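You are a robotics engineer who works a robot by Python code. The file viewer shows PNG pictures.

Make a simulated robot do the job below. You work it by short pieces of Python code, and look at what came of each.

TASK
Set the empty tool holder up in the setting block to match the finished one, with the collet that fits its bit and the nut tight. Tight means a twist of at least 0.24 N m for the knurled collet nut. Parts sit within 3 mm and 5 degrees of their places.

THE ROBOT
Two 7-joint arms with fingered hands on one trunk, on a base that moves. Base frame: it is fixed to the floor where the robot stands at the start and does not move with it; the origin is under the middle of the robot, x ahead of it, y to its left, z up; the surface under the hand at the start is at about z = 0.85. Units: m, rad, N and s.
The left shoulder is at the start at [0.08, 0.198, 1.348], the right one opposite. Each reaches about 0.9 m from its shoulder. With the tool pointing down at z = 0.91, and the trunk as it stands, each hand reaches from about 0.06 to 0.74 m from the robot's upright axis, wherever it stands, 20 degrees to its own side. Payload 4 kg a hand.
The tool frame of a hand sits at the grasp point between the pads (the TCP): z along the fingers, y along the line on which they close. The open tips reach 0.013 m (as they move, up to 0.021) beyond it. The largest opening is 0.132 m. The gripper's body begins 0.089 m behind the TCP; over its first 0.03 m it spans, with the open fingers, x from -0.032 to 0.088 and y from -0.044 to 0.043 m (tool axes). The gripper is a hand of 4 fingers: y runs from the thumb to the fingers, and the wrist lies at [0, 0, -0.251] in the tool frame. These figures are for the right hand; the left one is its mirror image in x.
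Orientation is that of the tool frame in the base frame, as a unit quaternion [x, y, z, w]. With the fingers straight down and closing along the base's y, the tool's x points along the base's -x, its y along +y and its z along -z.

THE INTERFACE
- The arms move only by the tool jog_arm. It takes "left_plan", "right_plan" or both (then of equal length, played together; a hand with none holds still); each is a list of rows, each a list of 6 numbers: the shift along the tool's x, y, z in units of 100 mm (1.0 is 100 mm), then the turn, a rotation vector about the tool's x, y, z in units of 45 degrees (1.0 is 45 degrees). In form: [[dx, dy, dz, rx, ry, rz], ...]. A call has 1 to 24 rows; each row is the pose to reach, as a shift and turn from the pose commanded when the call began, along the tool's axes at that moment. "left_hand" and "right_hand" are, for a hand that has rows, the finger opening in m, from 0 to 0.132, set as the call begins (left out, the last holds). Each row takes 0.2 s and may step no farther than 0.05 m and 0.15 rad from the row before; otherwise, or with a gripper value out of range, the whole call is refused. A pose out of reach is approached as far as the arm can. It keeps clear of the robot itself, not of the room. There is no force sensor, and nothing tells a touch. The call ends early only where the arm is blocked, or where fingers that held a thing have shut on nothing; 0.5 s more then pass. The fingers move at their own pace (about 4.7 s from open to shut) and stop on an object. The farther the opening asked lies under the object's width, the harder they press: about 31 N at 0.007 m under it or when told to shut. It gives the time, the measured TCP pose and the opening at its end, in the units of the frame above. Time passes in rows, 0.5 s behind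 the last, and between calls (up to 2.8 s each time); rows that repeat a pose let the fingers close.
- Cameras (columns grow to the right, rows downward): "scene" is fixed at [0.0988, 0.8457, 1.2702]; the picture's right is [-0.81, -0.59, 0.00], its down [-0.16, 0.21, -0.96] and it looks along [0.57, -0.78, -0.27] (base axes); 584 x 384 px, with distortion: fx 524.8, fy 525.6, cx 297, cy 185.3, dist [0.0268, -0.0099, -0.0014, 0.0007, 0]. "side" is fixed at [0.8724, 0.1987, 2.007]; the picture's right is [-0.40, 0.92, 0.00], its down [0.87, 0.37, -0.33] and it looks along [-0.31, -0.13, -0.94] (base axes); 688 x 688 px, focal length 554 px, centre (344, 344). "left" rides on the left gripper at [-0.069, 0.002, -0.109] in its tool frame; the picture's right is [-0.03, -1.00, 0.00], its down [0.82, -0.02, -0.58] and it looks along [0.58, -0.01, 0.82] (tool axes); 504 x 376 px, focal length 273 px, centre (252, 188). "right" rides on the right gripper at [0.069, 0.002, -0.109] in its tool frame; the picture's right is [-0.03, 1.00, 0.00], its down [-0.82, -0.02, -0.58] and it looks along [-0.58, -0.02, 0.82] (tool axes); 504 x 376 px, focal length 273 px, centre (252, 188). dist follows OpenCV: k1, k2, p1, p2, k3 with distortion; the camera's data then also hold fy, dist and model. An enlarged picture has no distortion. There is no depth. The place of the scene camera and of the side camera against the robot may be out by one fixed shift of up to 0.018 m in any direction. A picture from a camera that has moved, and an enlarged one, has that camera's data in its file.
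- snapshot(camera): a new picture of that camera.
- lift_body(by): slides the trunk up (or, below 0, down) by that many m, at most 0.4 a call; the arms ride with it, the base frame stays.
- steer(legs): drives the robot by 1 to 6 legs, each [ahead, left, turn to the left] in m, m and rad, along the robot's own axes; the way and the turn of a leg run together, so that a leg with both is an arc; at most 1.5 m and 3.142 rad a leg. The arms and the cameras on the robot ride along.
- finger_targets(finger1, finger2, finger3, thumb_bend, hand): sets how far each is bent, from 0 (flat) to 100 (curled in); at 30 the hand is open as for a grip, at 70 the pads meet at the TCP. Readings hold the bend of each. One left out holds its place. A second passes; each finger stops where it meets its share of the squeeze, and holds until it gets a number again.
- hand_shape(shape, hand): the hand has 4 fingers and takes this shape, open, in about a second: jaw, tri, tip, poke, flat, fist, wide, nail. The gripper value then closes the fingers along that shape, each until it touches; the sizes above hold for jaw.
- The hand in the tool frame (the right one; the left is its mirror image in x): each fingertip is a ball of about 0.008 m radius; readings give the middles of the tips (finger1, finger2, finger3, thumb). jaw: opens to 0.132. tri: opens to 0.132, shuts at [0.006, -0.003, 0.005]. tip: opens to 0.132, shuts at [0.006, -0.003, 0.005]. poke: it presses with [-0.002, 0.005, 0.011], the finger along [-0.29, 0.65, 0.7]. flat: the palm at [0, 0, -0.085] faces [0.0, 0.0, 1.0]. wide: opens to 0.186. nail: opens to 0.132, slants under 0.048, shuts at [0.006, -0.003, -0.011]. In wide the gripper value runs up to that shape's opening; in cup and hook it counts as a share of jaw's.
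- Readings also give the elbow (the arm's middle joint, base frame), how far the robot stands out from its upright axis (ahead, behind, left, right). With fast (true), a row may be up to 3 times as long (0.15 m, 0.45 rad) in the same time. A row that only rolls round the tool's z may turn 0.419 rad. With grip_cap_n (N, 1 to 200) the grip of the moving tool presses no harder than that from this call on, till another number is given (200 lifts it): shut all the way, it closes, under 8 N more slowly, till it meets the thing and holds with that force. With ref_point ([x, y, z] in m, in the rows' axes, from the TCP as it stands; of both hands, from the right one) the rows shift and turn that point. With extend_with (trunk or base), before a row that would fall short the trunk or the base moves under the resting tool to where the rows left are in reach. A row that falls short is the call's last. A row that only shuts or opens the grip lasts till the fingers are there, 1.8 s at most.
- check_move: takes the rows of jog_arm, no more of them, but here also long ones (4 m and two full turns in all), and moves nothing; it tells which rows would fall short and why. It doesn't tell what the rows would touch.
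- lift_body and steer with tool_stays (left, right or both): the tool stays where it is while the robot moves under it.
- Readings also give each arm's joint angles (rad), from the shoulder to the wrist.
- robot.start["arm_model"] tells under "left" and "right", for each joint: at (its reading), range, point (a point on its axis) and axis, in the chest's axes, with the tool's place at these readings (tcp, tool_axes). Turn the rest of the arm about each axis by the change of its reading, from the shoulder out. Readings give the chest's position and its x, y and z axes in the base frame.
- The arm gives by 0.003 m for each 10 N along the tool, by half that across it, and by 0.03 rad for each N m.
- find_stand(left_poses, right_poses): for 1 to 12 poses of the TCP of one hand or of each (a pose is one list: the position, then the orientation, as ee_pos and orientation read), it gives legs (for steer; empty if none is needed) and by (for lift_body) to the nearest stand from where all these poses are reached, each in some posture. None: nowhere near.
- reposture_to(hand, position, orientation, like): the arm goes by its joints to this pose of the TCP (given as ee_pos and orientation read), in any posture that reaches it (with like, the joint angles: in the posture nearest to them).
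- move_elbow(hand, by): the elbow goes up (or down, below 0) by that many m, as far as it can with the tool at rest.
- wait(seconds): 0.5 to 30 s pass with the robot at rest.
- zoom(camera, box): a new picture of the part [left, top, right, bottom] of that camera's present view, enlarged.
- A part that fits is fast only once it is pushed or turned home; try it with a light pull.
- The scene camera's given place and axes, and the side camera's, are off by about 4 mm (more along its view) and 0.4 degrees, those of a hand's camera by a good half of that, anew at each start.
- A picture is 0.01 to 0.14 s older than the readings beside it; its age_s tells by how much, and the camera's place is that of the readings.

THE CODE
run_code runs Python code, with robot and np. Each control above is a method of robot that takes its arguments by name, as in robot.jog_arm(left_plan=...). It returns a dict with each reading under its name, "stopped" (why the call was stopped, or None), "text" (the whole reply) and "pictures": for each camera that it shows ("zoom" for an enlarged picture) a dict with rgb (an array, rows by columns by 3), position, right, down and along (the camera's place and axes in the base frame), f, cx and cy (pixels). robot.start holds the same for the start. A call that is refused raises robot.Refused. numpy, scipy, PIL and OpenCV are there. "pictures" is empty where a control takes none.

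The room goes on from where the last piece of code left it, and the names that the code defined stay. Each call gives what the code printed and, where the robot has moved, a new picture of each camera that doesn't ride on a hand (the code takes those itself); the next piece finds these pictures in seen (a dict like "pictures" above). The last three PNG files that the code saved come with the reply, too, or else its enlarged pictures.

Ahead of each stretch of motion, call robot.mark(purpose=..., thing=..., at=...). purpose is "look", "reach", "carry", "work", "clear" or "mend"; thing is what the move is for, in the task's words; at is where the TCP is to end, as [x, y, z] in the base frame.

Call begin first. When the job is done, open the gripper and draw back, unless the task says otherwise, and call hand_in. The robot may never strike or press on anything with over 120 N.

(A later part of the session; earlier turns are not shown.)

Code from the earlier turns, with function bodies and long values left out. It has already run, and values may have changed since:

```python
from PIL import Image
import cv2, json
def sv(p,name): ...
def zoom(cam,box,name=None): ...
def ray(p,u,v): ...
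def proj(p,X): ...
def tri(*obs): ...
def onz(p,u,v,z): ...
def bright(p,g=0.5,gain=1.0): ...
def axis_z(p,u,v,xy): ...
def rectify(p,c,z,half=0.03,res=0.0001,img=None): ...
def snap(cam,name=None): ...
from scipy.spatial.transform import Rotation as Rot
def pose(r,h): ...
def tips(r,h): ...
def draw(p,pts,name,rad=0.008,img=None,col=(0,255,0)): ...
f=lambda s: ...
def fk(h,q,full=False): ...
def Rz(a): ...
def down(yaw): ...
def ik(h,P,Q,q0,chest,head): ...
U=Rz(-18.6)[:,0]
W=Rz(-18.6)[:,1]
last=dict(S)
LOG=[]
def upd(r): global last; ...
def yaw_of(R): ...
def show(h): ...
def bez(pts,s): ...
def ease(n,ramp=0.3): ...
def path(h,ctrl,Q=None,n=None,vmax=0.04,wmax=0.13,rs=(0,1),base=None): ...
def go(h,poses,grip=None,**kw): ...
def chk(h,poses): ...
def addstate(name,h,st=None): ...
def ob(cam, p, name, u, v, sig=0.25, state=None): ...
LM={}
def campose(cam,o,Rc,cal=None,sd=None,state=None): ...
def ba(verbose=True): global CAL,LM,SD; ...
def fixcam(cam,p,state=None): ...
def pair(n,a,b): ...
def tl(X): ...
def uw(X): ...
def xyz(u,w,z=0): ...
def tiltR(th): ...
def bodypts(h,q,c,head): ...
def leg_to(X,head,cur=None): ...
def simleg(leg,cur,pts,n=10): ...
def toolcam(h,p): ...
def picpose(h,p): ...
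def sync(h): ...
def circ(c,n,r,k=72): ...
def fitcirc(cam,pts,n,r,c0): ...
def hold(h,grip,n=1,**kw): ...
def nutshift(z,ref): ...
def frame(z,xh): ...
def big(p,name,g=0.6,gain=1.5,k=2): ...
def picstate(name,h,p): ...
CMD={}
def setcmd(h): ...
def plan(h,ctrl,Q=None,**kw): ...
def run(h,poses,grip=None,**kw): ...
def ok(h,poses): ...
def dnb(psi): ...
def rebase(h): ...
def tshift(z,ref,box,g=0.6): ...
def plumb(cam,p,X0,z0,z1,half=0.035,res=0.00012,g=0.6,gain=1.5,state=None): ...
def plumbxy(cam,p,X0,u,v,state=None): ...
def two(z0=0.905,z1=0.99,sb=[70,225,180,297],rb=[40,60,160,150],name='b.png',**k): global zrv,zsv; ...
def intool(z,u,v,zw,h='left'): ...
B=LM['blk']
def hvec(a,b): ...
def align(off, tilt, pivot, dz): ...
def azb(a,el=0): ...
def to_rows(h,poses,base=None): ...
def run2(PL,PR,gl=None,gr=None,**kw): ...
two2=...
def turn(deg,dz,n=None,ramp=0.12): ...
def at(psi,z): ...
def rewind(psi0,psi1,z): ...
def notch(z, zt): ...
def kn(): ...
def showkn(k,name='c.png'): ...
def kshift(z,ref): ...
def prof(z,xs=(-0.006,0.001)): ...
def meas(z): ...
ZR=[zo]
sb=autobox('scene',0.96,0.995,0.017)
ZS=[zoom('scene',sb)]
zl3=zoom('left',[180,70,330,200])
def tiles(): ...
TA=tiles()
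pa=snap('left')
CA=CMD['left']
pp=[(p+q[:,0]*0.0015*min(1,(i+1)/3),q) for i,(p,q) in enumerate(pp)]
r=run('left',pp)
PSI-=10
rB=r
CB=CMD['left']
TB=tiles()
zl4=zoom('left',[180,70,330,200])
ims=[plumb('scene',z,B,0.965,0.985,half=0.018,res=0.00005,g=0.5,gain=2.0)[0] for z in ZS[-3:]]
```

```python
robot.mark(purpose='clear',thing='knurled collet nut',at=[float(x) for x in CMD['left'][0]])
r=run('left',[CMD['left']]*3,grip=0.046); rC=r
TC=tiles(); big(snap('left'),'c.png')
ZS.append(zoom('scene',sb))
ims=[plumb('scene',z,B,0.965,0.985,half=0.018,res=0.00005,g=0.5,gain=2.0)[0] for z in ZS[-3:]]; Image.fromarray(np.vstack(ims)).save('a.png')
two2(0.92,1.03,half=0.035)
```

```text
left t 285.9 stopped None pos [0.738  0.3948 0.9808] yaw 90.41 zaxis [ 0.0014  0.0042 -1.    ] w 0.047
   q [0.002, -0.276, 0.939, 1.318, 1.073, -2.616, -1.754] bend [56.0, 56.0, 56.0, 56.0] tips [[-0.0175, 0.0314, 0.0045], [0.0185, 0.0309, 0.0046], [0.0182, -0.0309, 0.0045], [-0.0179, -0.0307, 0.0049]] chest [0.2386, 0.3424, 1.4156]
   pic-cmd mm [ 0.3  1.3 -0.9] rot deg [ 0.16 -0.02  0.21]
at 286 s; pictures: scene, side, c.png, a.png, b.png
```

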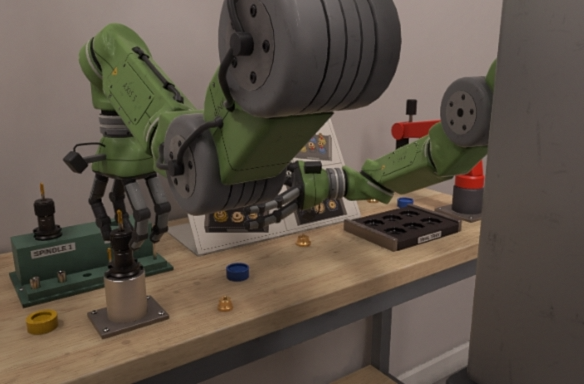

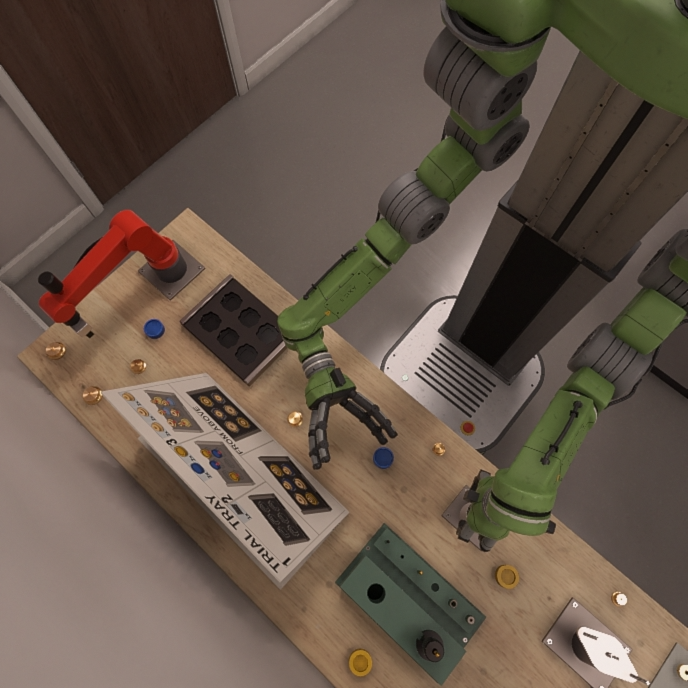

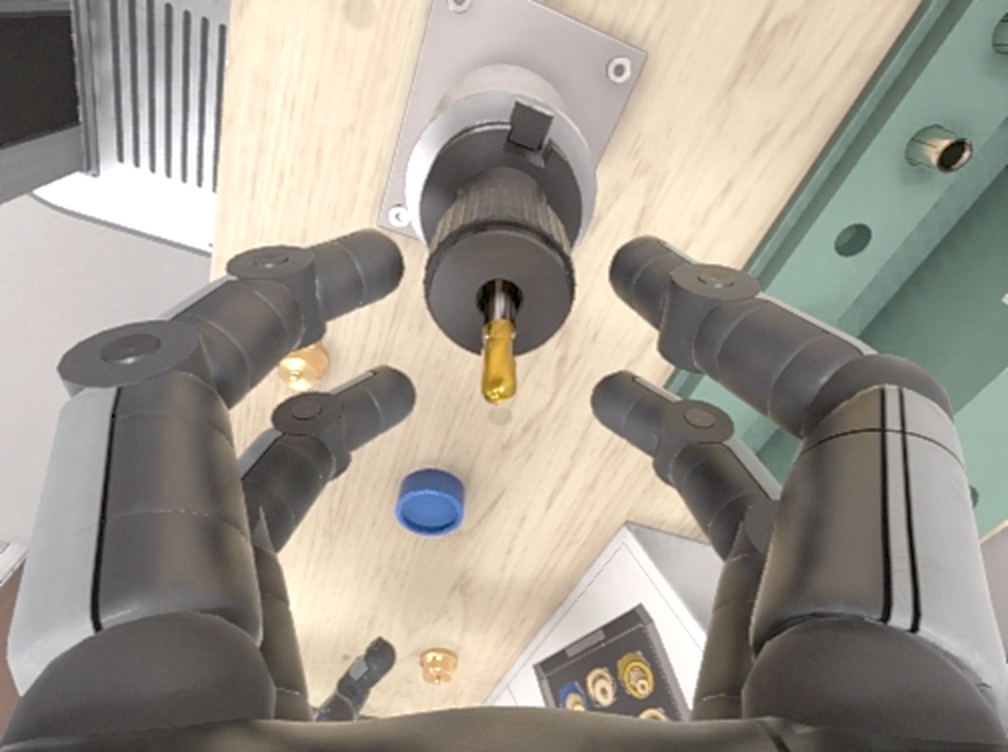

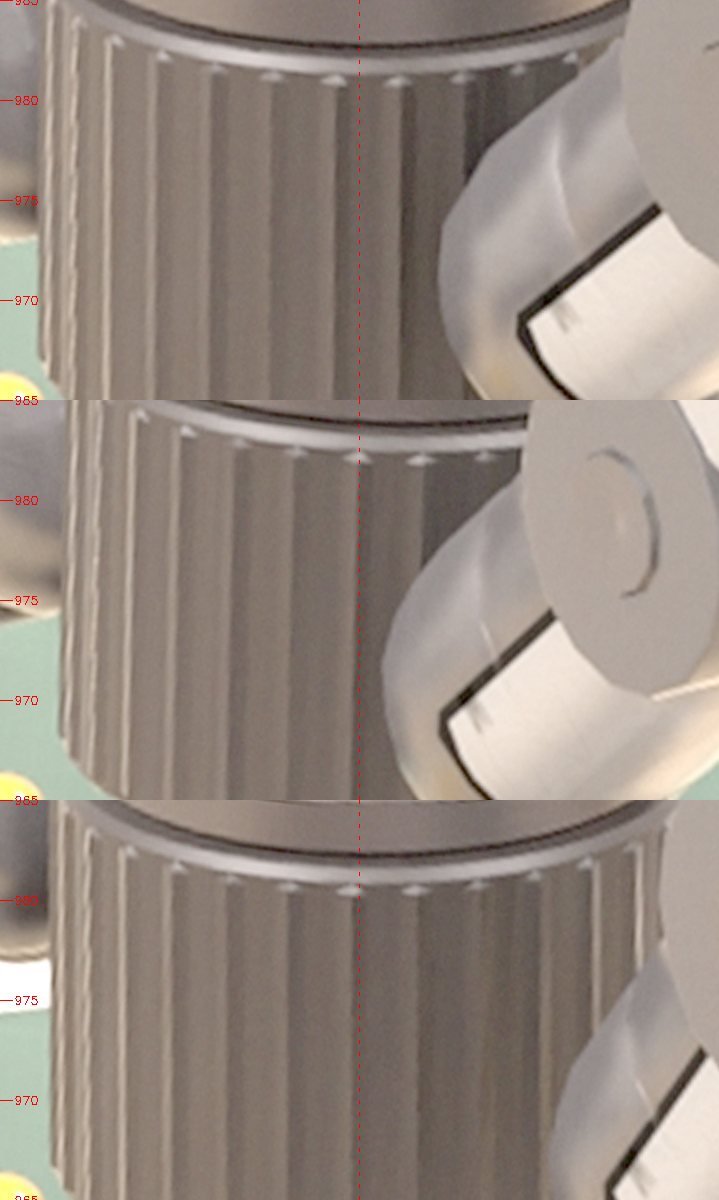

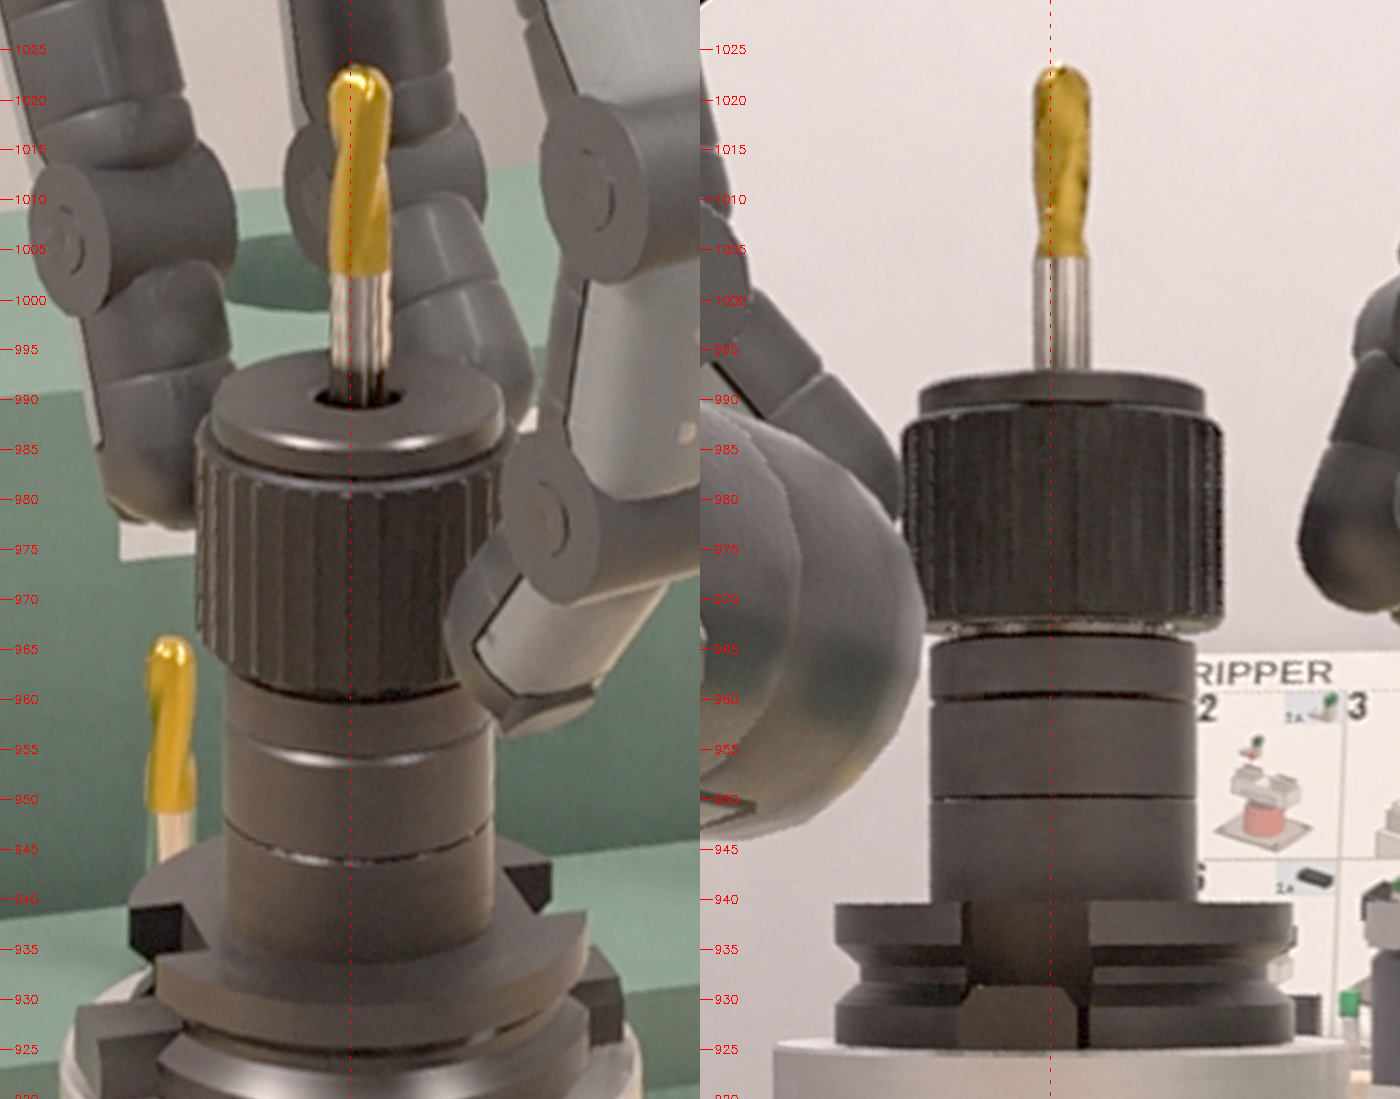

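```python
from scipy.optimize import least_squares
def mosaic(T,s=3):
    W_,H_=504*s,376*s; f=273.0*s; cx,cy=252.*s,188.*s
    out=np.zeros((H_,W_,3),np.float32); i,j=np.mgrid[0:H_,0:W_]
    for t in T:
        u=((j+0.5-cx)/f*t['f']+t['cx']-0.5).astype(np.float32); v=((i+0.5-cy)/f*t['f']+t['cy']-0.5).astype(np.float32)
        m=(u>=-0.5)&(u<=503.5)&(v>=-0.5)&(v<=375.5)
        im=cv2.remap(t['rgb'].astype(np.float32),u,v,cv2.INTER_CUBIC,borderMode=cv2.BORDER_REPLICATE); out[m]=im[m]
    q=dict(T[0]); q.update(rgb=np.clip(out,0,255).astype(np.uint8),f=f,cx=cx,cy=cy); return q
def woodmask(q):
    a=cv2.GaussianBlur(q['rgb'],(0,0),2).astype(float); R_,G_,B_=a[...,0],a[...,1],a[...,2]
    return ((R_>90)&(R_/np.maximum(B_,1)>1.3)&(R_/np.maximum(B_,1)<2.0)&(R_/np.maximum(G_,1)>1.08)&(R_/np.maximum(G_,1)<1.35)).astype(np.uint8)
def ortho(q,res=0.0003,half=0.3,z=0.85):
    n=int(2*half/res); i,j=np.mgrid[0:n,0:n]; X=np.stack([B[0]-half+(j+.5)*res,B[1]+half-(i+.5)*res,np.full((n,n),z)],-1)
    uv=proj(q,X).astype(np.float32)-0.5; fr=((X-q['position'])@q['along'])>0.05
    g=np.log(cv2.cvtColor(q['rgb'],cv2.COLOR_RGB2GRAY).astype(np.float32)+5)
    im=cv2.remap(g,uv[...,0],uv[...,1],cv2.INTER_CUBIC); m=cv2.remap(woodmask(q),uv[...,0],uv[...,1],cv2.INTER_NEAREST)*fr
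    m=cv2.erode(m.astype(np.uint8),np.ones((21,21),np.uint8))
    return cv2.GaussianBlur(im,(0,0),1.0)-cv2.GaussianBlur(im,(0,0),5),m,X
def relpose(Tref,T,verbose=True):
    qr=fixcam('left',mosaic(Tref)); qm=mosaic(T); q=fixcam('left',qm)
    a,ma,X=ortho(qr); b,mb,_=ortho(q); h=24; s=12; XX=[];UV=[]
    for y in range(60,a.shape[0]-60,20):
        for x in range(60,a.shape[1]-60,20):
            if ma[y-h:y+h+1,x-h:x+h+1].mean()<0.98 or mb[y-h:y+h+1,x-h:x+h+1].mean()<0.98: continue
            m=cv2.matchTemplate(b[y-h-s:y+h+s+1,x-h-s:x+h+s+1],a[y-h:y+h+1,x-h:x+h+1],cv2.TM_CCOEFF_NORMED); _,v,_,l=cv2.minMaxLoc(m)
            if v<0.6 or min(l)<1 or max(l)>2*s-1: continue
            P_=m[l[1]-1:l[1]+2,l[0]-1:l[0]+2]; g=np.array([P_[1,2]-P_[1,0],P_[2,1]-P_[0,1]])/2
            Hs=np.array([[P_[1,2]-2*P_[1,1]+P_[1,0],(P_[2,2]-P_[2,0]-P_[0,2]+P_[0,0])/4],[0,P_[2,1]-2*P_[1,1]+P_[0,1]]]); Hs[1,0]=Hs[0,1]
            d=np.array(l)-s-np.clip(np.linalg.solve(Hs,g),-1,1)
            XX.append(X[y,x]); UV.append(proj(q,X[y,x]+np.array([d[0],-d[1],0])*0.0003))
    XX=np.array(XX);UV=np.array(UV); Pt,Rt=picpose('left',qm)
    def res_(v):
        R_=Rot.from_rotvec(v[3:]).as_matrix(); qq=dict(q); qq.update(position=Pt+v[:3]+R_@(q['position']-Pt),right=R_@q['right'],down=R_@q['down'],along=R_@q['along']); return (proj(qq,XX)-UV).ravel()
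    so=least_squares(res_,np.zeros(6),loss='soft_l1',f_scale=0.3,x_scale=[1e-3]*6)
    Pr,Rr=picpose('left',Tref[0]); P=Pt+so.x[:3]; R_=Rot.from_rotvec(so.x[3:]).as_matrix()@Rt
    sd=np.sqrt(np.diag(np.linalg.inv(so.jac.T@so.jac)))*np.median(np.abs(so.fun))*1.5*2.4
    if verbose: print(len(XX),'pts, med res',np.median(np.abs(so.fun)).round(2),'sd',(sd[:3]*1000).round(2),np.degrees(sd[3:]).round(3))
    return P,R_,Pr,Rr
CC=CMD['left']
for nm,T,C in (('A',TA,CA),('B',TB,CB)):
    P,R_,Pr,Rr=relpose(TC,T)
    d=(P-C[0])-(Pr-CC[0]); a=np.degrees(Rot.from_matrix(R_@C[1].T).as_rotvec()-Rot.from_matrix(Rr@CC[1].T).as_rotvec())
    print(nm,'give mm',(d*1000).round(2),'deg',a.round(3),' in tool',(C[1].T@d*1000).round(2))
print(np.array(rB['left_joint angles'])-np.array(rC['left_joint angles']))
print(rB['chest position'],rC['chest position'],rB['chest axes'],rC['chest axes'],rB['robot x, y, heading'],rC['robot x, y, heading'])
```

```text
437 pts, med res 0.1 sd [0.06 0.02 0.02] [0.006 0.023 0.005]
A give mm [-0.75  2.09  0.19] deg [0.002 0.136 0.538]  in tool [-2.19  0.36 -0.19]
449 pts, med res 0.11 sd [0.06 0.02 0.02] [0.006 0.022 0.004]
B give mm [-0.66  3.04  0.54] deg [ 0.329 -0.053  0.67 ]  in tool [-3.04  0.64 -0.54]
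[ 0.001  0.     0.005 -0.006 -0.003 -0.005  0.012]
[0.2371, 0.3443, 1.4169] [0.2386, 0.3424, 1.4156] [[0.9535, -0.3013, -0.0007], [0.3013, 0.9535, -0.0009], [0.001, 0.0007, 1.0]] [[0.9535, -0.3014, -0.0017], [0.3014, 0.9535, 0.0001], [0.0016, -0.0006, 1.0]] [0.2331, 0.3404, -0.312] [0.2331, 0.3403, -0.312]
at 286 s; pictures: none, as the robot has not moved
```

```python
import linecache
fn=turn.__code__.co_filename; print(fn)
import re
pat=re.sub(r'\d+',r'\\d+',re.escape(fn))
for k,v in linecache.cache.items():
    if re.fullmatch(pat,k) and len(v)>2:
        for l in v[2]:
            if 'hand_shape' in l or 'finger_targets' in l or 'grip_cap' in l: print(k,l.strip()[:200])
```

```text
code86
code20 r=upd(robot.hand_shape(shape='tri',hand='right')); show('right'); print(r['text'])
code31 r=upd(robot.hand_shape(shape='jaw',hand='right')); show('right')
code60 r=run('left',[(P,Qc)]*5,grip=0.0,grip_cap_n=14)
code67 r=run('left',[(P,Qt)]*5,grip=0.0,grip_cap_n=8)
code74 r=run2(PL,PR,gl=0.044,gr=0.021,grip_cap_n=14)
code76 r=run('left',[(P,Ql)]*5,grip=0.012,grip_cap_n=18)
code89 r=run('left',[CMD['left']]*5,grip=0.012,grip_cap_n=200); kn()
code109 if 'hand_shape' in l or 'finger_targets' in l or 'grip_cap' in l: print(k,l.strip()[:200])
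at 286 s; pictures: none, as the robot has not moved
```

```python
for L in LOG:
    if L.get('time',0)<75: print(L['time'],L['right_shape'],L['right_gripper_width'],L['right_bend'],L['right_fingertips'])
print(robot.start['text'][:3000])
```

```text
4.2 jaw 0.0401 [58.0, 58.0, 58.0, 57.0] [[0.0179, 0.0282, 0.0053], [-0.0183, 0.0277, 0.0049], [-0.0178, -0.0276, 0.0045], [0.0177, -0.0277, 0.0052]]
5.9 jaw 0.0401 [58.0, 58.0, 58.0, 57.0] [[0.0179, 0.0282, 0.0053], [-0.0183, 0.0277, 0.0049], [-0.0178, -0.0276, 0.0045], [0.0177, -0.0277, 0.0052]]
8.0 jaw 0.0025 [71.0, 74.0, 72.0, 74.0] [[0.0182, 0.007, 0.0042], [-0.0178, -0.0011, 0.0011], [-0.0178, -0.0049, 0.0025], [0.0219, 0.0016, -0.0022]]
9.3 jaw 0.0329 [70.0, 70.0, 57.0, 62.0] [[0.0176, 0.0124, -0.0007], [-0.0173, 0.0119, 0.0002], [-0.018, -0.03, 0.0042], [0.02, -0.0137, -0.0006]]
10.4 jaw 0.0336 [66.0, 66.0, 58.0, 61.0] [[0.0183, 0.0167, 0.0019], [-0.018, 0.017, 0.0022], [-0.0182, -0.0276, 0.0051], [0.0207, -0.016, 0.0012]]
11.3 tri 0.1228 [31.0, 31.0, 27.0, 33.0] [[0.0177, 0.0728, 0.0051], [-0.0183, 0.0724, 0.0056], [-0.0185, -0.0774, 0.0047], [0.0232, -0.0675, 0.007]]
14.1 tri 0.1318 [30.0, 30.0, 29.0, 30.0] [[0.0183, 0.0737, 0.0047], [-0.0181, 0.0737, 0.0054], [-0.017, -0.075, 0.0053], [0.019, -0.0732, 0.0052]]
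19.6 tri 0.1314 [30.0, 30.0, 30.0, 29.0] [[0.0183, 0.0737, 0.0047], [-0.0181, 0.0737, 0.0054], [-0.0183, -0.0737, 0.0049], [0.0195, -0.0737, 0.0049]]
23.4 tri 0.1314 [30.0, 30.0, 30.0, 29.0] [[0.0183, 0.0737, 0.0047], [-0.0181, 0.0737, 0.0054], [-0.0183, -0.0737, 0.0049], [0.0195, -0.0737, 0.0049]]
25.6 tri 0.1314 [30.0, 30.0, 30.0, 29.0] [[0.0183, 0.0737, 0.0047], [-0.0181, 0.0737, 0.0054], [-0.0183, -0.0737, 0.0049], [0.0195, -0.0737, 0.0049]]
31.2 tri 0.1314 [30.0, 30.0, 30.0, 29.0] [[0.0183, 0.0737, 0.0047], [-0.0181, 0.0737, 0.0054], [-0.0183, -0.0737, 0.0049], [0.0195, -0.0737, 0.0049]]
35.6 tri 0.1314 [30.0, 30.0, 30.0, 29.0] [[0.0183, 0.0737, 0.0047], [-0.0181, 0.0737, 0.0054], [-0.0183, -0.0737, 0.0049], [0.0195, -0.0737, 0.0049]]
36.5 jaw 0.1314 [30.0, 30.0, 30.0, 29.0] [[0.0183, 0.0737, 0.0047], [-0.0181, 0.0737, 0.0054], [-0.0183, -0.0737, 0.0049], [0.0195, -0.0737, 0.0049]]
39.9 jaw 0.0517 [54.0, 54.0, 54.0, 54.0] [[0.0182, 0.0343, 0.0048], [-0.0177, 0.0337, 0.0051], [-0.0182, -0.0335, 0.0052], [0.0194, -0.0338, 0.0058]]
41.2 jaw 0.0517 [54.0, 54.0, 54.0, 54.0] [[0.0182, 0.0343, 0.0048], [-0.0177, 0.0337, 0.0051], [-0.0182, -0.0335, 0.0052], [0.0194, -0.0338, 0.0058]]
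42.5 jaw 0.023 [64.0, 61.0, 61.0, 63.0] [[0.0182, 0.0177, 0.0043], [-0.0176, 0.0219, 0.0057], [-0.0174, -0.0215, 0.0056], [0.0186, -0.0185, 0.0049]]
44.4 jaw 0.024 [63.0, 62.0, 62.0, 63.0] [[0.0179, 0.0204, 0.0054], [-0.0181, 0.0223, 0.0053], [-0.0189, -0.0208, 0.0048], [0.0183, -0.0199, 0.0054]]
49.9 jaw 0.0238 [63.0, 62.0, 62.0, 63.0] [[0.0179, 0.0204, 0.0054], [-0.018, 0.0208, 0.0053], [-0.0189, -0.0208, 0.0048], [0.0183, -0.0199, 0.0054]]
55.5 jaw 0.0237 [63.0, 62.0, 62.0, 63.0] [[0.0179, 0.0204, 0.0054], [-0.018, 0.0208, 0.0053], [-0.0189, -0.0208, 0.0048], [0.0183, -0.0199, 0.0054]]
59.3 jaw 0.0237 [63.0, 63.0, 62.0, 63.0] [[0.0179, 0.0204, 0.0054], [-0.0182, 0.0204, 0.0059], [-0.0189, -0.0208, 0.0048], [0.0187, -0.0198, 0.0053]]
time: 0.0
left_ee_pos: [0.4482, 0.2916, 0.9863]
left_orientation: [0.0, 1.0, 0.001, 0.0]
left_gripper_width: 0.1315
left_shape: jaw
left_bend: [30.0, 30.0, 30.0, 30.0]
left_fingertips: [[-0.0181, 0.0731, 0.0046], [0.0184, 0.0738, 0.0057], [0.0177, -0.0737, 0.0056], [-0.0182, -0.0736, 0.0044]]
left_joint angles: [0.25, -0.506, 1.564, 0.927, 1.077, -2.618, 2.398]
left_elbow: [0.161, 0.2164, 1.1509]
right_ee_pos: [0.5031, -0.0332, 0.9863]
right_orientation: [0.001, 1.0, 0.0, 0.0]
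right_gripper_width: 0.1323
right_shape: jaw
right_bend: [30.0, 30.0, 30.0, 30.0]
right_fingertips: [[0.0175, 0.0741, 0.0048], [-0.0181, 0.0737, 0.0053], [-0.0177, -0.0739, 0.0056], [0.0183, -0.0734, 0.0046]]
right_joint angles: [-0.37, 0.012, 1.035, 1.014, 1.845, 2.862, 0.646]
right_elbow: [0.234, -0.137, 1.1259]
trunk travel left (down, up): [-0.757, 0.083]
robot x, y, heading: [0.0003, 0.0016, 0.001]
stands out: [0.564, 0.275, 0.375, 0.285]
chest position: [0.0017, 0.0019, 1.3471]
chest axes: [[1.0, 0.0, -0.002], [0.0, 1.0, -0.0006], [0.002, 0.0006, 1.0]]
at 286 s; pictures: none, as the robot has not moved
```

```python
qB=np.array(rB['left_joint angles']); qC=np.array(rC['left_joint angles']); c=np.array(rC['chest position']); hd=np.degrees(np.arctan2(rC['chest axes'][0][1],rC['chest axes'][0][0]))
PB_,RB_,_=bodypts('left',qB,c,hd); PC_,RC_,_=bodypts('left',qC,c,hd)
print('fk diff mm',((PB_-PC_)*1000).round(2),np.degrees(Rot.from_matrix(RB_@RC_.T).as_rotvec()).round(2))
J=np.zeros((6,7))
for i in range(7):
    q=qC.copy(); q[i]+=1e-5; P_,R2_,_=bodypts('left',q,c,hd); J[:3,i]=(P_-PC_)/1e-5; J[3:,i]=Rot.from_matrix(R2_@RC_.T).as_rotvec()/1e-5
wr=np.array([-4.4,20.3,1.8,0.19,-0.03,0.39]); print('J^T w',(J.T@wr).round(2),'dq',(qB-qC).round(3))
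print('ik-like dq',(np.linalg.pinv(J)@np.r_[np.array([-0.66,3.04,0.54])*1e-3,np.radians([0.329,-0.053,0.67])]).round(4))
g=lambda z:cv2.cvtColor(z['rgb'],cv2.COLOR_RGB2GRAY).astype(np.float32)
for z in ZR[1:]:
    m=cv2.matchTemplate(g(z)[0:110,20:180],g(ZR[0])[20:90,40:160],cv2.TM_CCOEFF_NORMED); print(cv2.minMaxLoc(m)[1::2],z['position'])
```

```text
fk diff mm [0.48 1.98 0.38] [0.41 0.05 0.67]
J^T w [ 7.27 -3.8  -2.06 -1.17 -4.5  -4.48  0.39] dq [ 0.001  0.     0.005 -0.006 -0.003 -0.005  0.012]
ik-like dq [ 0.0033 -0.007   0.0061  0.0019 -0.0023 -0.0048  0.0099]
(0.9035268425941467, (20, 20)) [0.6687 0.051  0.9385]
(0.9307553768157959, (20, 20)) [0.6687 0.051  0.9386]
(0.9587122797966003, (20, 20)) [0.6686 0.0508 0.9385]
(0.9145653247833252, (18, 20)) [0.6686 0.0525 0.9396]
at 286 s; pictures: none, as the robot has not moved
```

```python
z1=zoom('left',[420,40,504,103]); big(z1,'a.png')
z2=zoom('side',[380,525,495,640]); big(z2,'c.png')
zf=zoom('right',[212,0,296,63]); zo=zoom('right',[355,75,455,155])
a,_=plumb('right',zf,LM['fin_top'],0.935,1.03,half=0.025,res=0.0001); b,_=plumb('right',zo,B,0.935,1.03,half=0.025,res=0.0001)
Image.fromarray(np.hstack([a,b])).save('b.png')
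print({k:np.round(v,4) for k,v in LM.items()})
```

```text
{'bit_k': array([0.8454, 0.2711, 0.9312]), 'bit_l': array([0.8586, 0.3088, 0.9311]), 'bit_s': array([0.8711, 0.3468, 0.909 ]), 'blk': array([0.7356, 0.4139, 0.9243]), 'bs_far_l': array([0.778 , 0.4428, 0.8612]), 'bs_far_r': array([0.7513, 0.3649, 0.8612]), 'bs_near_r': array([0.6929, 0.3849, 0.8609]), 'col_a': array([0.8839, 0.385 , 0.8859]), 'col_b': array([0.8968, 0.4224, 0.8861]), 'col_c': array([0.9096, 0.4606, 0.8861]), 'fin_tip': array([0.9727, 0.3967, 1.022 ]), 'fin_top': array([0.9722, 0.397 , 0.9908]), 'hold': array([0.9339, 0.2833, 0.979 ]), 'key_l': array([0.7433, 0.4348, 0.9316]), 'key_r': array([0.7284, 0.393 , 0.9317]), 'nut': array([ 0.3894, -0.399 ,  0.8739]), 'red_s1': array([ 0.4311, -0.4285,  0.8613]), 'red_s2': array([ 0.4615, -0.3421,  0.8604]), 'strip_fl': array([0.9331, 0.4685, 0.8699]), 'strip_nl': array([0.8955, 0.4815, 0.8692]), 'strip_nr': array([0.8217, 0.2637, 0.8701]), 'cornerF': array([ 0.5272, -1.4002,  0.0003]), 'nutF': array([ 0.5642, -1.2224,  0.0229]), 'bs_near_l': array([0.7194, 0.4625, 0.8617]), 'hole_k': array([0.8449, 0.2713, 0.8701]), 'hole_l': array([0.8581, 0.3092, 0.8707]), 'hole_s': array([0.8711, 0.3468, 0.8709])}
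at 286 s; pictures: a.png, c.png, b.png
```

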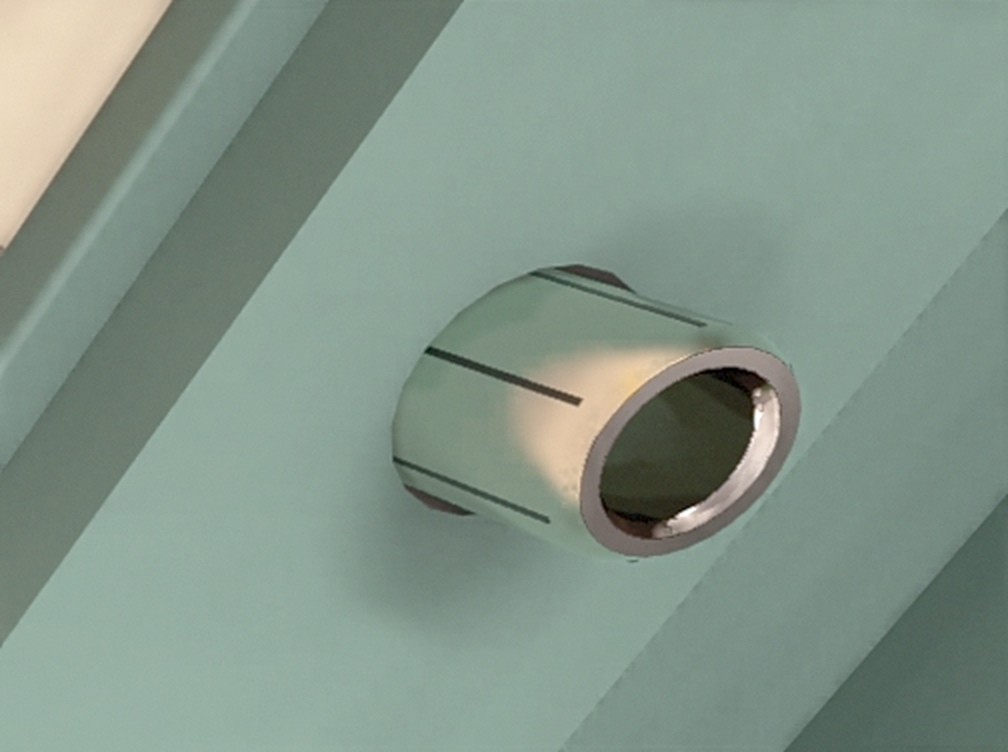

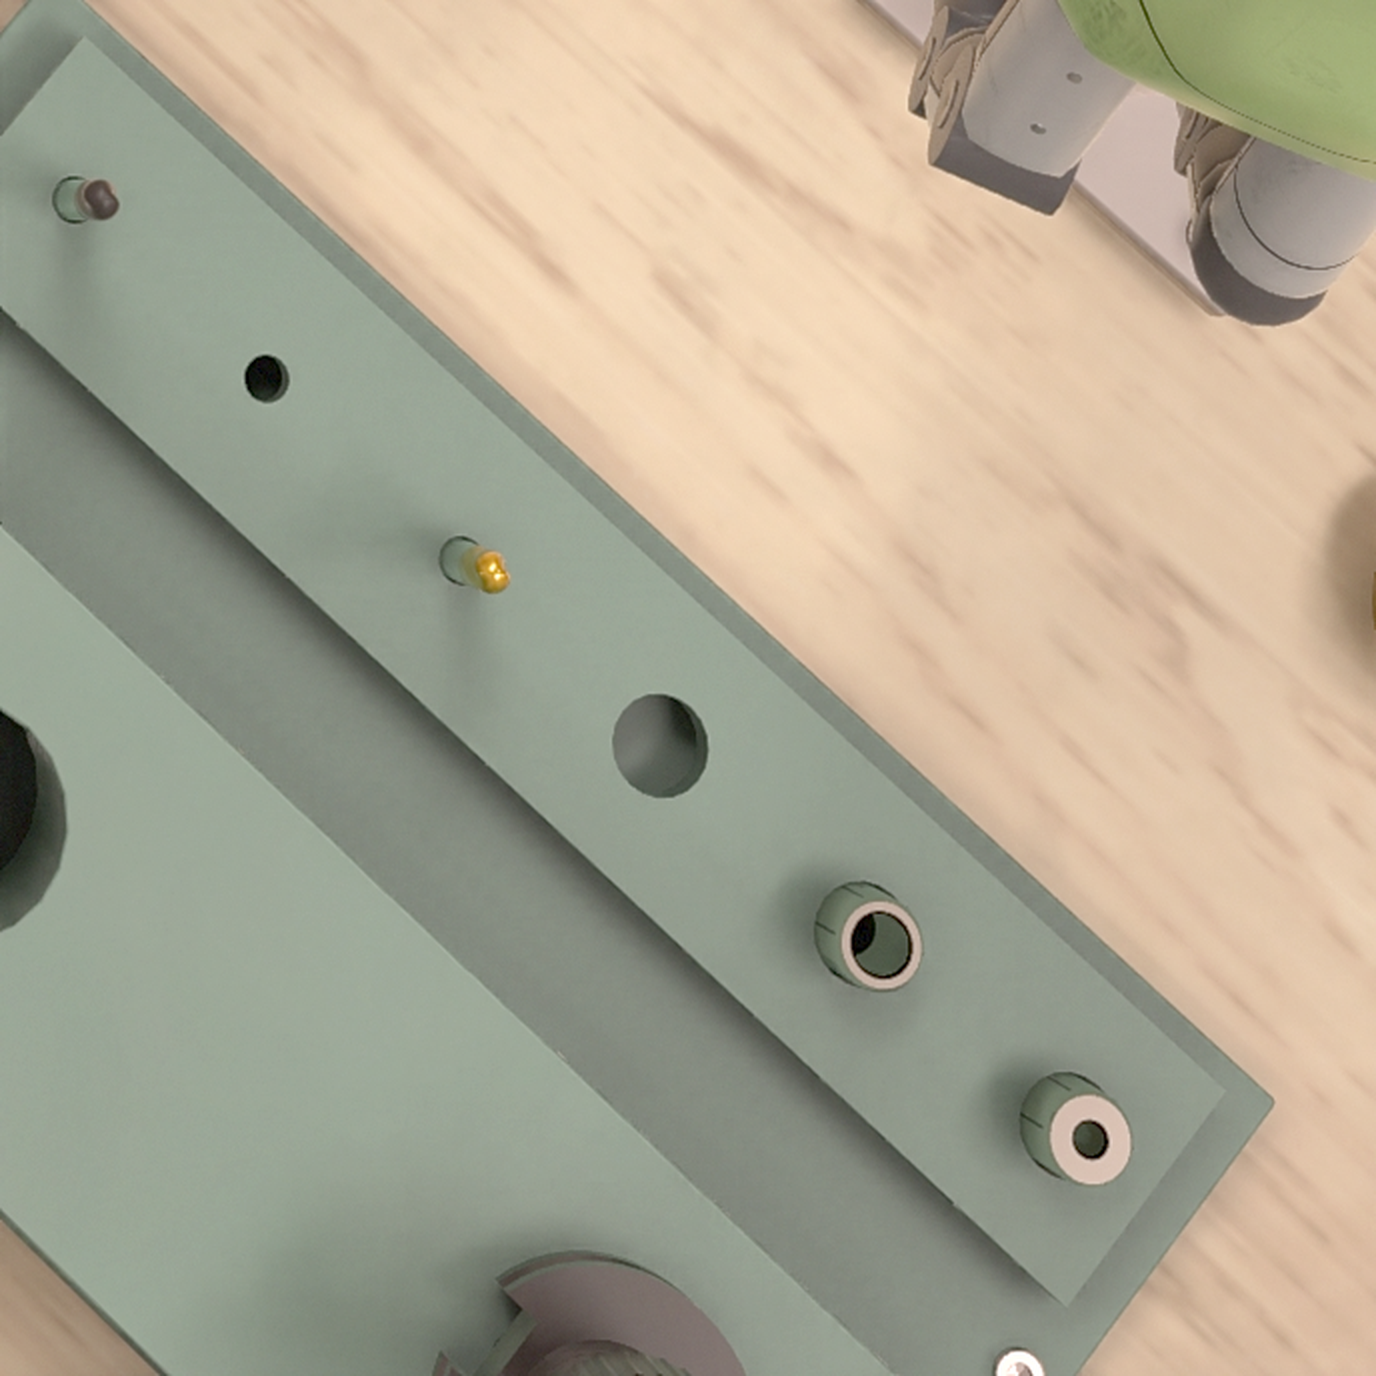

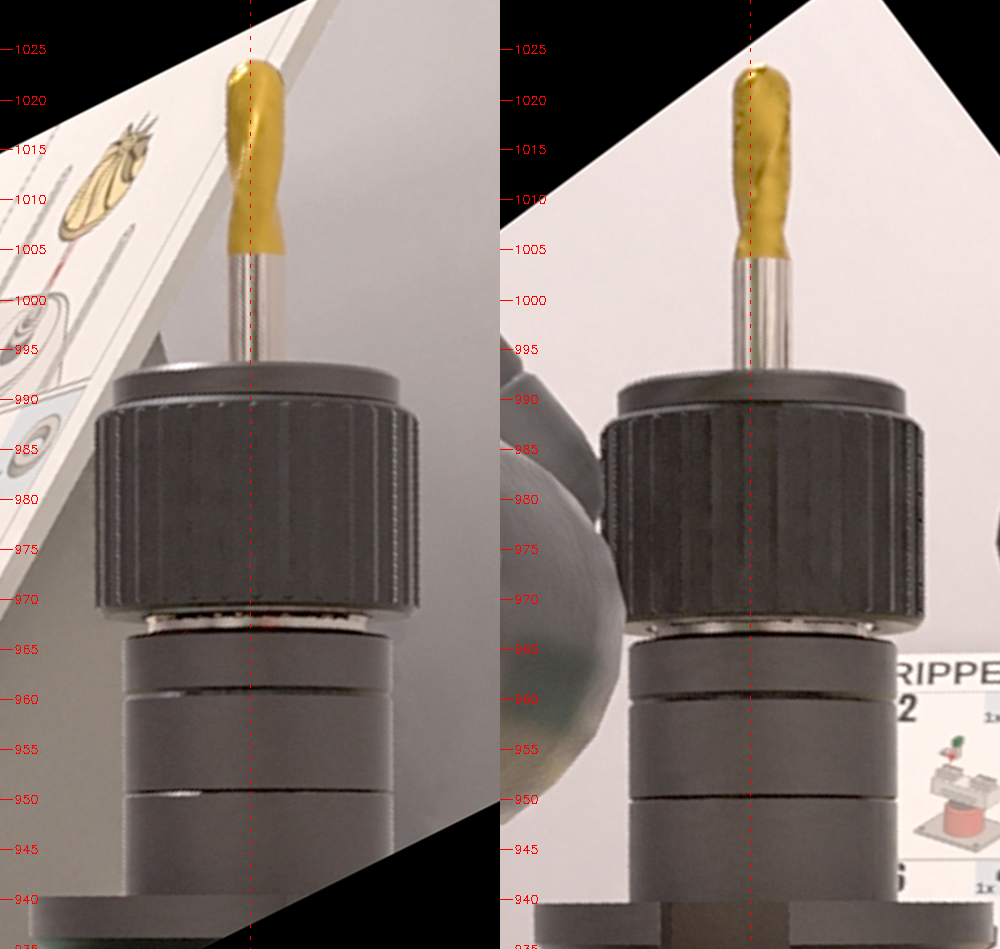

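```python
ZR.append(zo)
for z in ZR:
    m=meas(z); print({k:round(float(v-m['g1']),2) for k,v in m.items()})
def rowsat(z,X,x0,x1,name):
    im,_=plumb('right',z,X,0.945,1.0,half=0.02,res=0.00005,g=0.6,gain=1.8); return im
ims=[rowsat(z,X,0,0,'')[:, 60:480] for z,X in ((zf,LM['fin_top']),(ZR[0],B),(ZR[2],B),(zo,B))]
Image.fromarray(np.hstack(ims)).save('b.png')
```

```text
{'g1': 0.0, 'g2': 10.15, 'top': 42.79, 'top2': 42.9, 'gold': 53.57, 'tip': 72.48}
{'g1': 0.0, 'g2': 10.24, 'top': 42.38, 'top2': 42.7, 'gold': 53.45, 'tip': 72.35}
{'g1': 0.0, 'g2': 10.25, 'top': 42.6, 'top2': 42.51, 'gold': 52.3, 'tip': 72.32}
{'g1': 0.0, 'g2': 10.16, 'top': 42.02, 'top2': 42.8, 'gold': 53.07, 'tip': 74.96}
{'g1': 0.0, 'g2': 10.17, 'top': 42.23, 'top2': 40.92, 'gold': 53.72, 'tip': 72.75}
{'g1': 0.0, 'g2': 10.15, 'top': 42.22, 'top2': 42.68, 'gold': 53.93, 'tip': 72.93}
at 286 s; pictures: b.png
```

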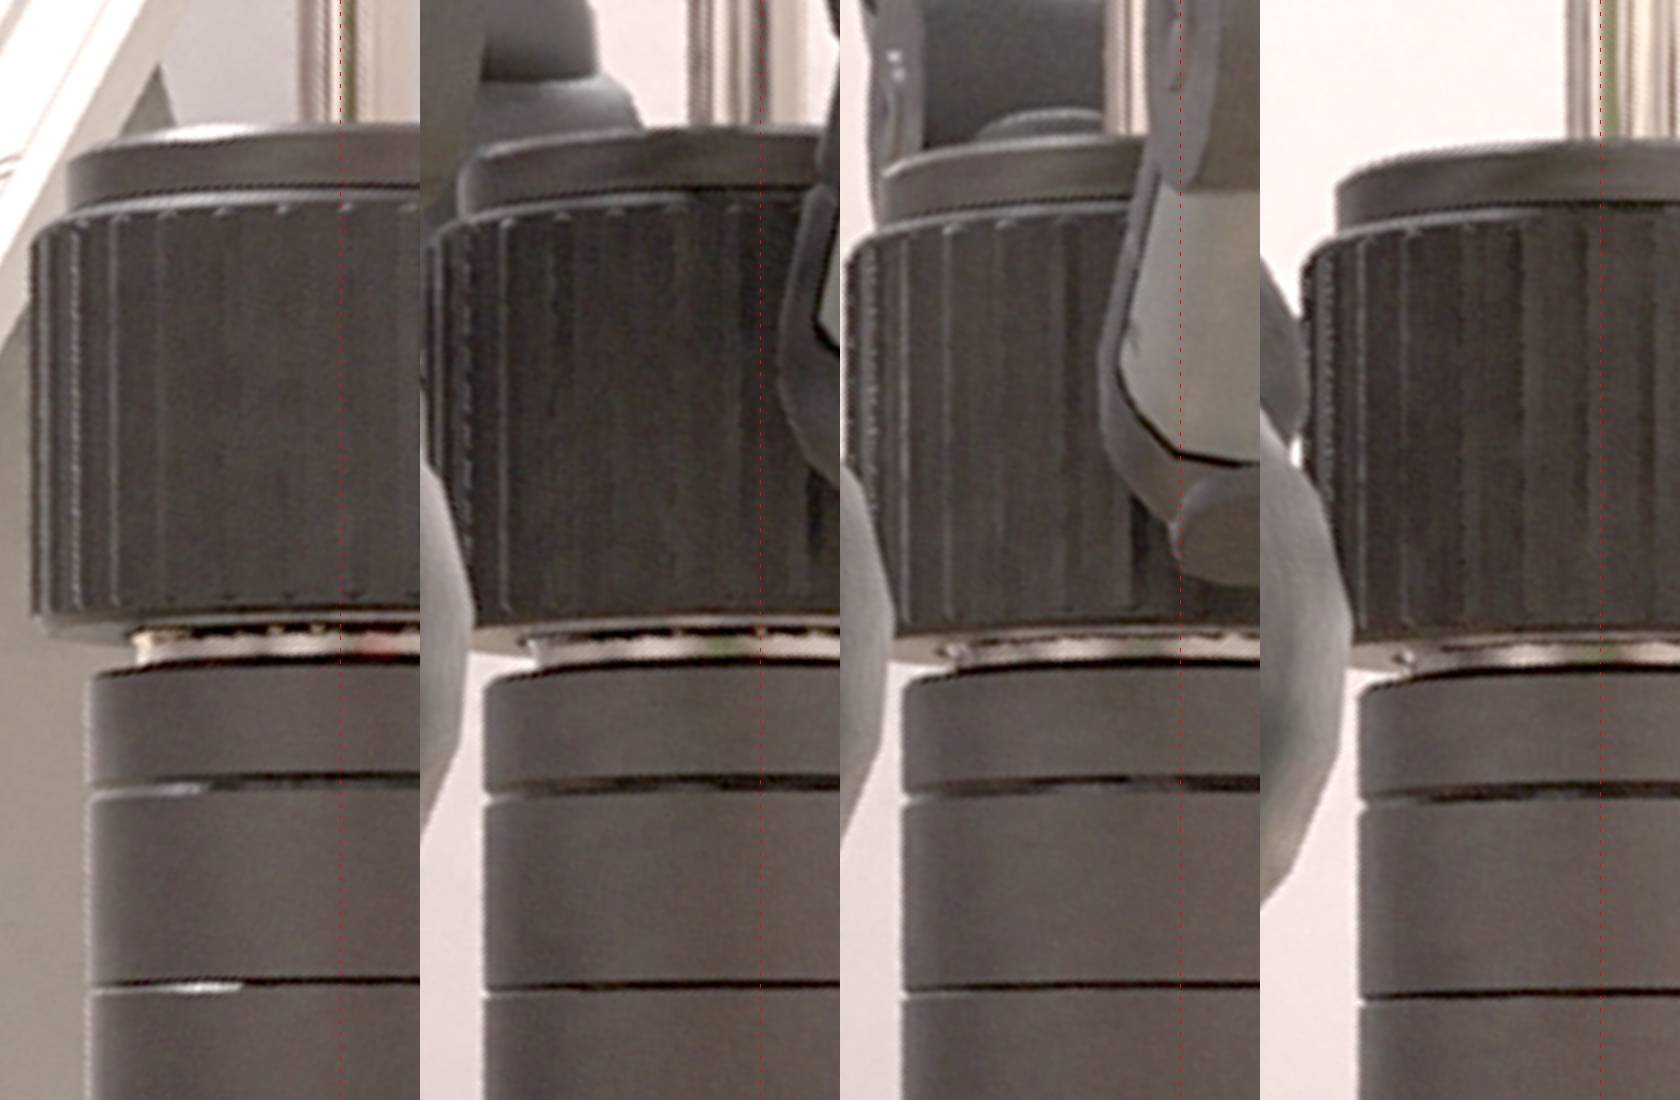

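```python
P,Qq=CMD['left']
E=P-U*0.07+W*0.02; E[2]=1.10
pp=plan('left',[[P[0],P[1],1.03],[P[0],P[1],1.075],E],Qq,n=8)
for p,_ in pp: print(p.round(3))
if ok('left',pp):
    robot.mark(purpose='clear',thing='tool holder',at=[float(x) for x in E])
    r=run('left',pp,grip=0.1)
    two2(0.915,1.03,half=0.035)
    big(snap('left'),'a.png')
    big(zoom('scene',[0,170,240,340]),'c.png')
```

```text
[0.736 0.394 0.986]
[0.736 0.394 1.003]
[0.734 0.396 1.03 ]
[0.726 0.401 1.056]
[0.712 0.411 1.077]
[0.694 0.424 1.091]
[0.681 0.433 1.098]
[0.676 0.436 1.1  ]
left hand would fall short: row 6, 7, 8 (row 6: joint 3, 6 at its end (1 is at the shoulder); short by 0.01 m and 0.0 rad; no clear posture reaches the last pose from here; it does with the base -0.071 m ahead and 0.071 to the left; it does with the tool turned by [0.0, -0.262, 0.0] rad about the base axes; with extend_with the robot looks for a place from which the rows are in reach)
left fingertips at the last pose, as now bent (base frame): [[0.644, 0.453, 1.095], [0.645, 0.417, 1.095], [0.707, 0.418, 1.095], [0.706, 0.454, 1.095]]
at 286 s; pictures: scene, side
```

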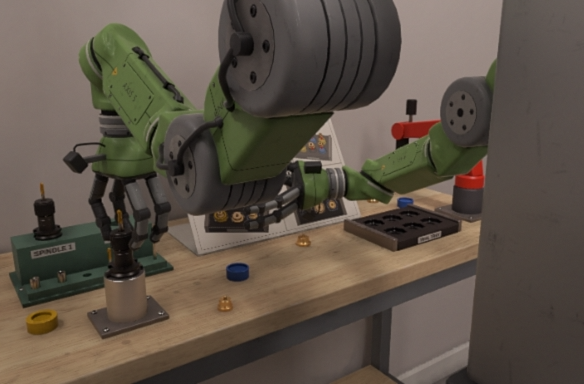

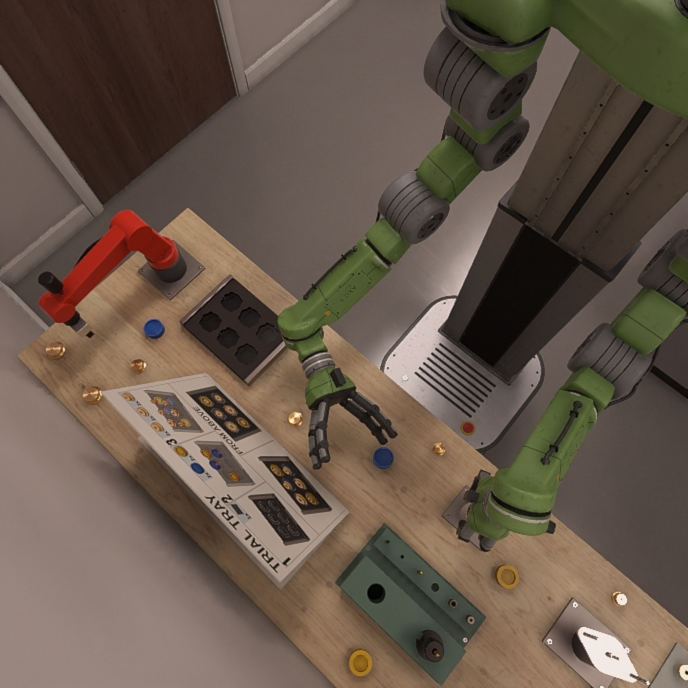

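```python
P,Qq=CMD['left']
E=np.array([P[0]-0.01,P[1]+0.0,1.13]); Qe=Rot.from_rotvec([0,-0.3,0]).as_matrix()@Qq
pp=plan('left',[[P[0],P[1],1.03],[P[0]-0.002,P[1],1.08],E],Qq,n=8)
pp=[(p,Rot.from_rotvec([0,-0.3*np.clip((p[2]-1.02)/0.11,0,1),0]).as_matrix()@Qq) for p,_ in pp]
q=np.array(last['left_joint angles'])
for p,R_ in pp:
    q,e1,e2=ik('left',p,R_,q,np.array(last['chest position']),hd); print(p.round(3),q.round(2),round(e1,1),round(e2,1))
print(ok('left',pp))
```

```text
[0.736 0.394 0.986] [ 0.01 -0.28  0.96  1.3   1.09 -2.63 -1.74] 0.0 0.0
[0.736 0.394 1.003] [ 0.01 -0.31  1.05  1.26  1.14 -2.69 -1.69] 0.0 0.0
[0.736 0.394 1.029] [ 0.   -0.36  1.18  1.24  1.19 -2.76 -1.63] 0.0 0.0
[0.734 0.394 1.056] [-0.02 -0.42  1.24  1.31  1.18 -2.78 -1.61] 0.0 0.0
[0.732 0.394 1.082] [-0.03 -0.48  1.29  1.38  1.17 -2.79 -1.59] 0.0 0.0
[0.729 0.394 1.108] [-0.06 -0.53  1.34  1.46  1.16 -2.81 -1.58] 0.0 0.0
[0.727 0.394 1.125] [-0.07 -0.56  1.37  1.51  1.14 -2.82 -1.57] 0.0 0.0
[0.726 0.394 1.13 ] [-0.08 -0.57  1.38  1.52  1.14 -2.83 -1.56] 0.0 0.0
every row is in reach
left fingertips at the last pose, as now bent (base frame): [[0.697, 0.412, 1.116], [0.697, 0.376, 1.116], [0.757, 0.377, 1.135], [0.756, 0.413, 1.135]]
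True
at 286 s; pictures: scene, side
```

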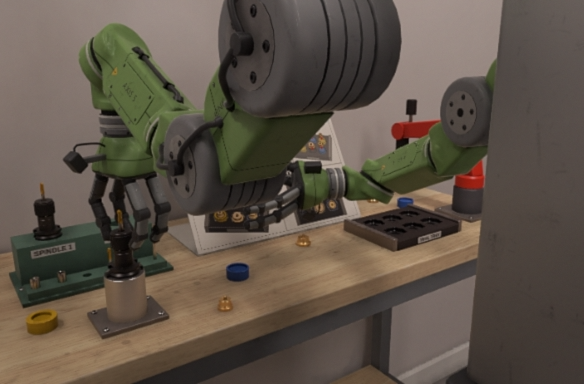

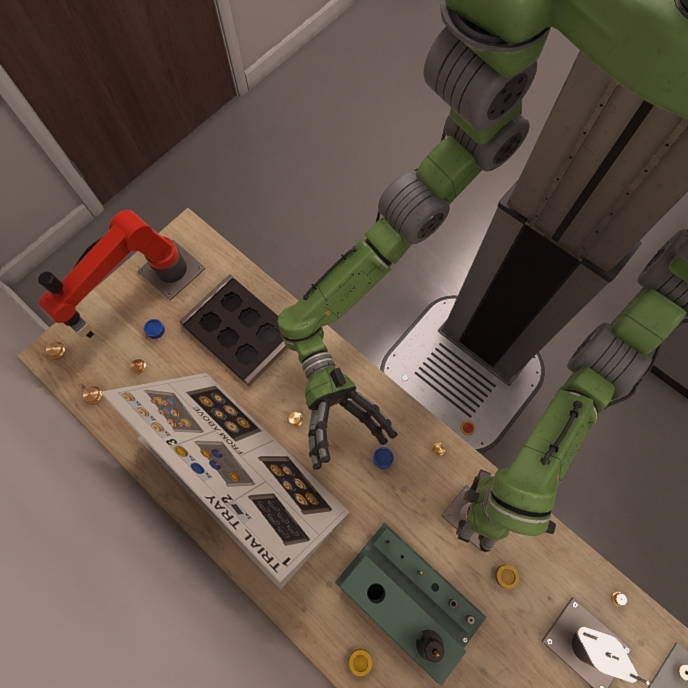

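```python
robot.mark(purpose='clear',thing='tool holder',at=[float(x) for x in E])
r=run('left',pp,grip=0.1)
two2(0.915,1.03,half=0.035)
big(snap('left'),'a.png')
big(zoom('scene',[0,170,240,340]),'c.png')
```

```text
left t 288.0 stopped None pos [0.7258 0.3932 1.13  ] yaw 90.32 zaxis [ 0.2991  0.0009 -0.9542] w 0.0982
   q [-0.087, -0.585, 1.379, 1.527, 1.077, -2.765, -1.609] bend [40.0, 40.0, 40.0, 41.0] tips [[-0.0184, 0.0575, 0.0056], [0.0187, 0.0576, 0.0047], [0.0178, -0.0576, 0.0055], [-0.0182, -0.0576, 0.0051]] chest [0.2374, 0.3443, 1.421]
   pic-cmd mm [ 0.4 -1.8 -0.1] rot deg [-0.13 -0.19  0.16]
at 288 s; pictures: scene, side, b.png, a.png, c.png
```

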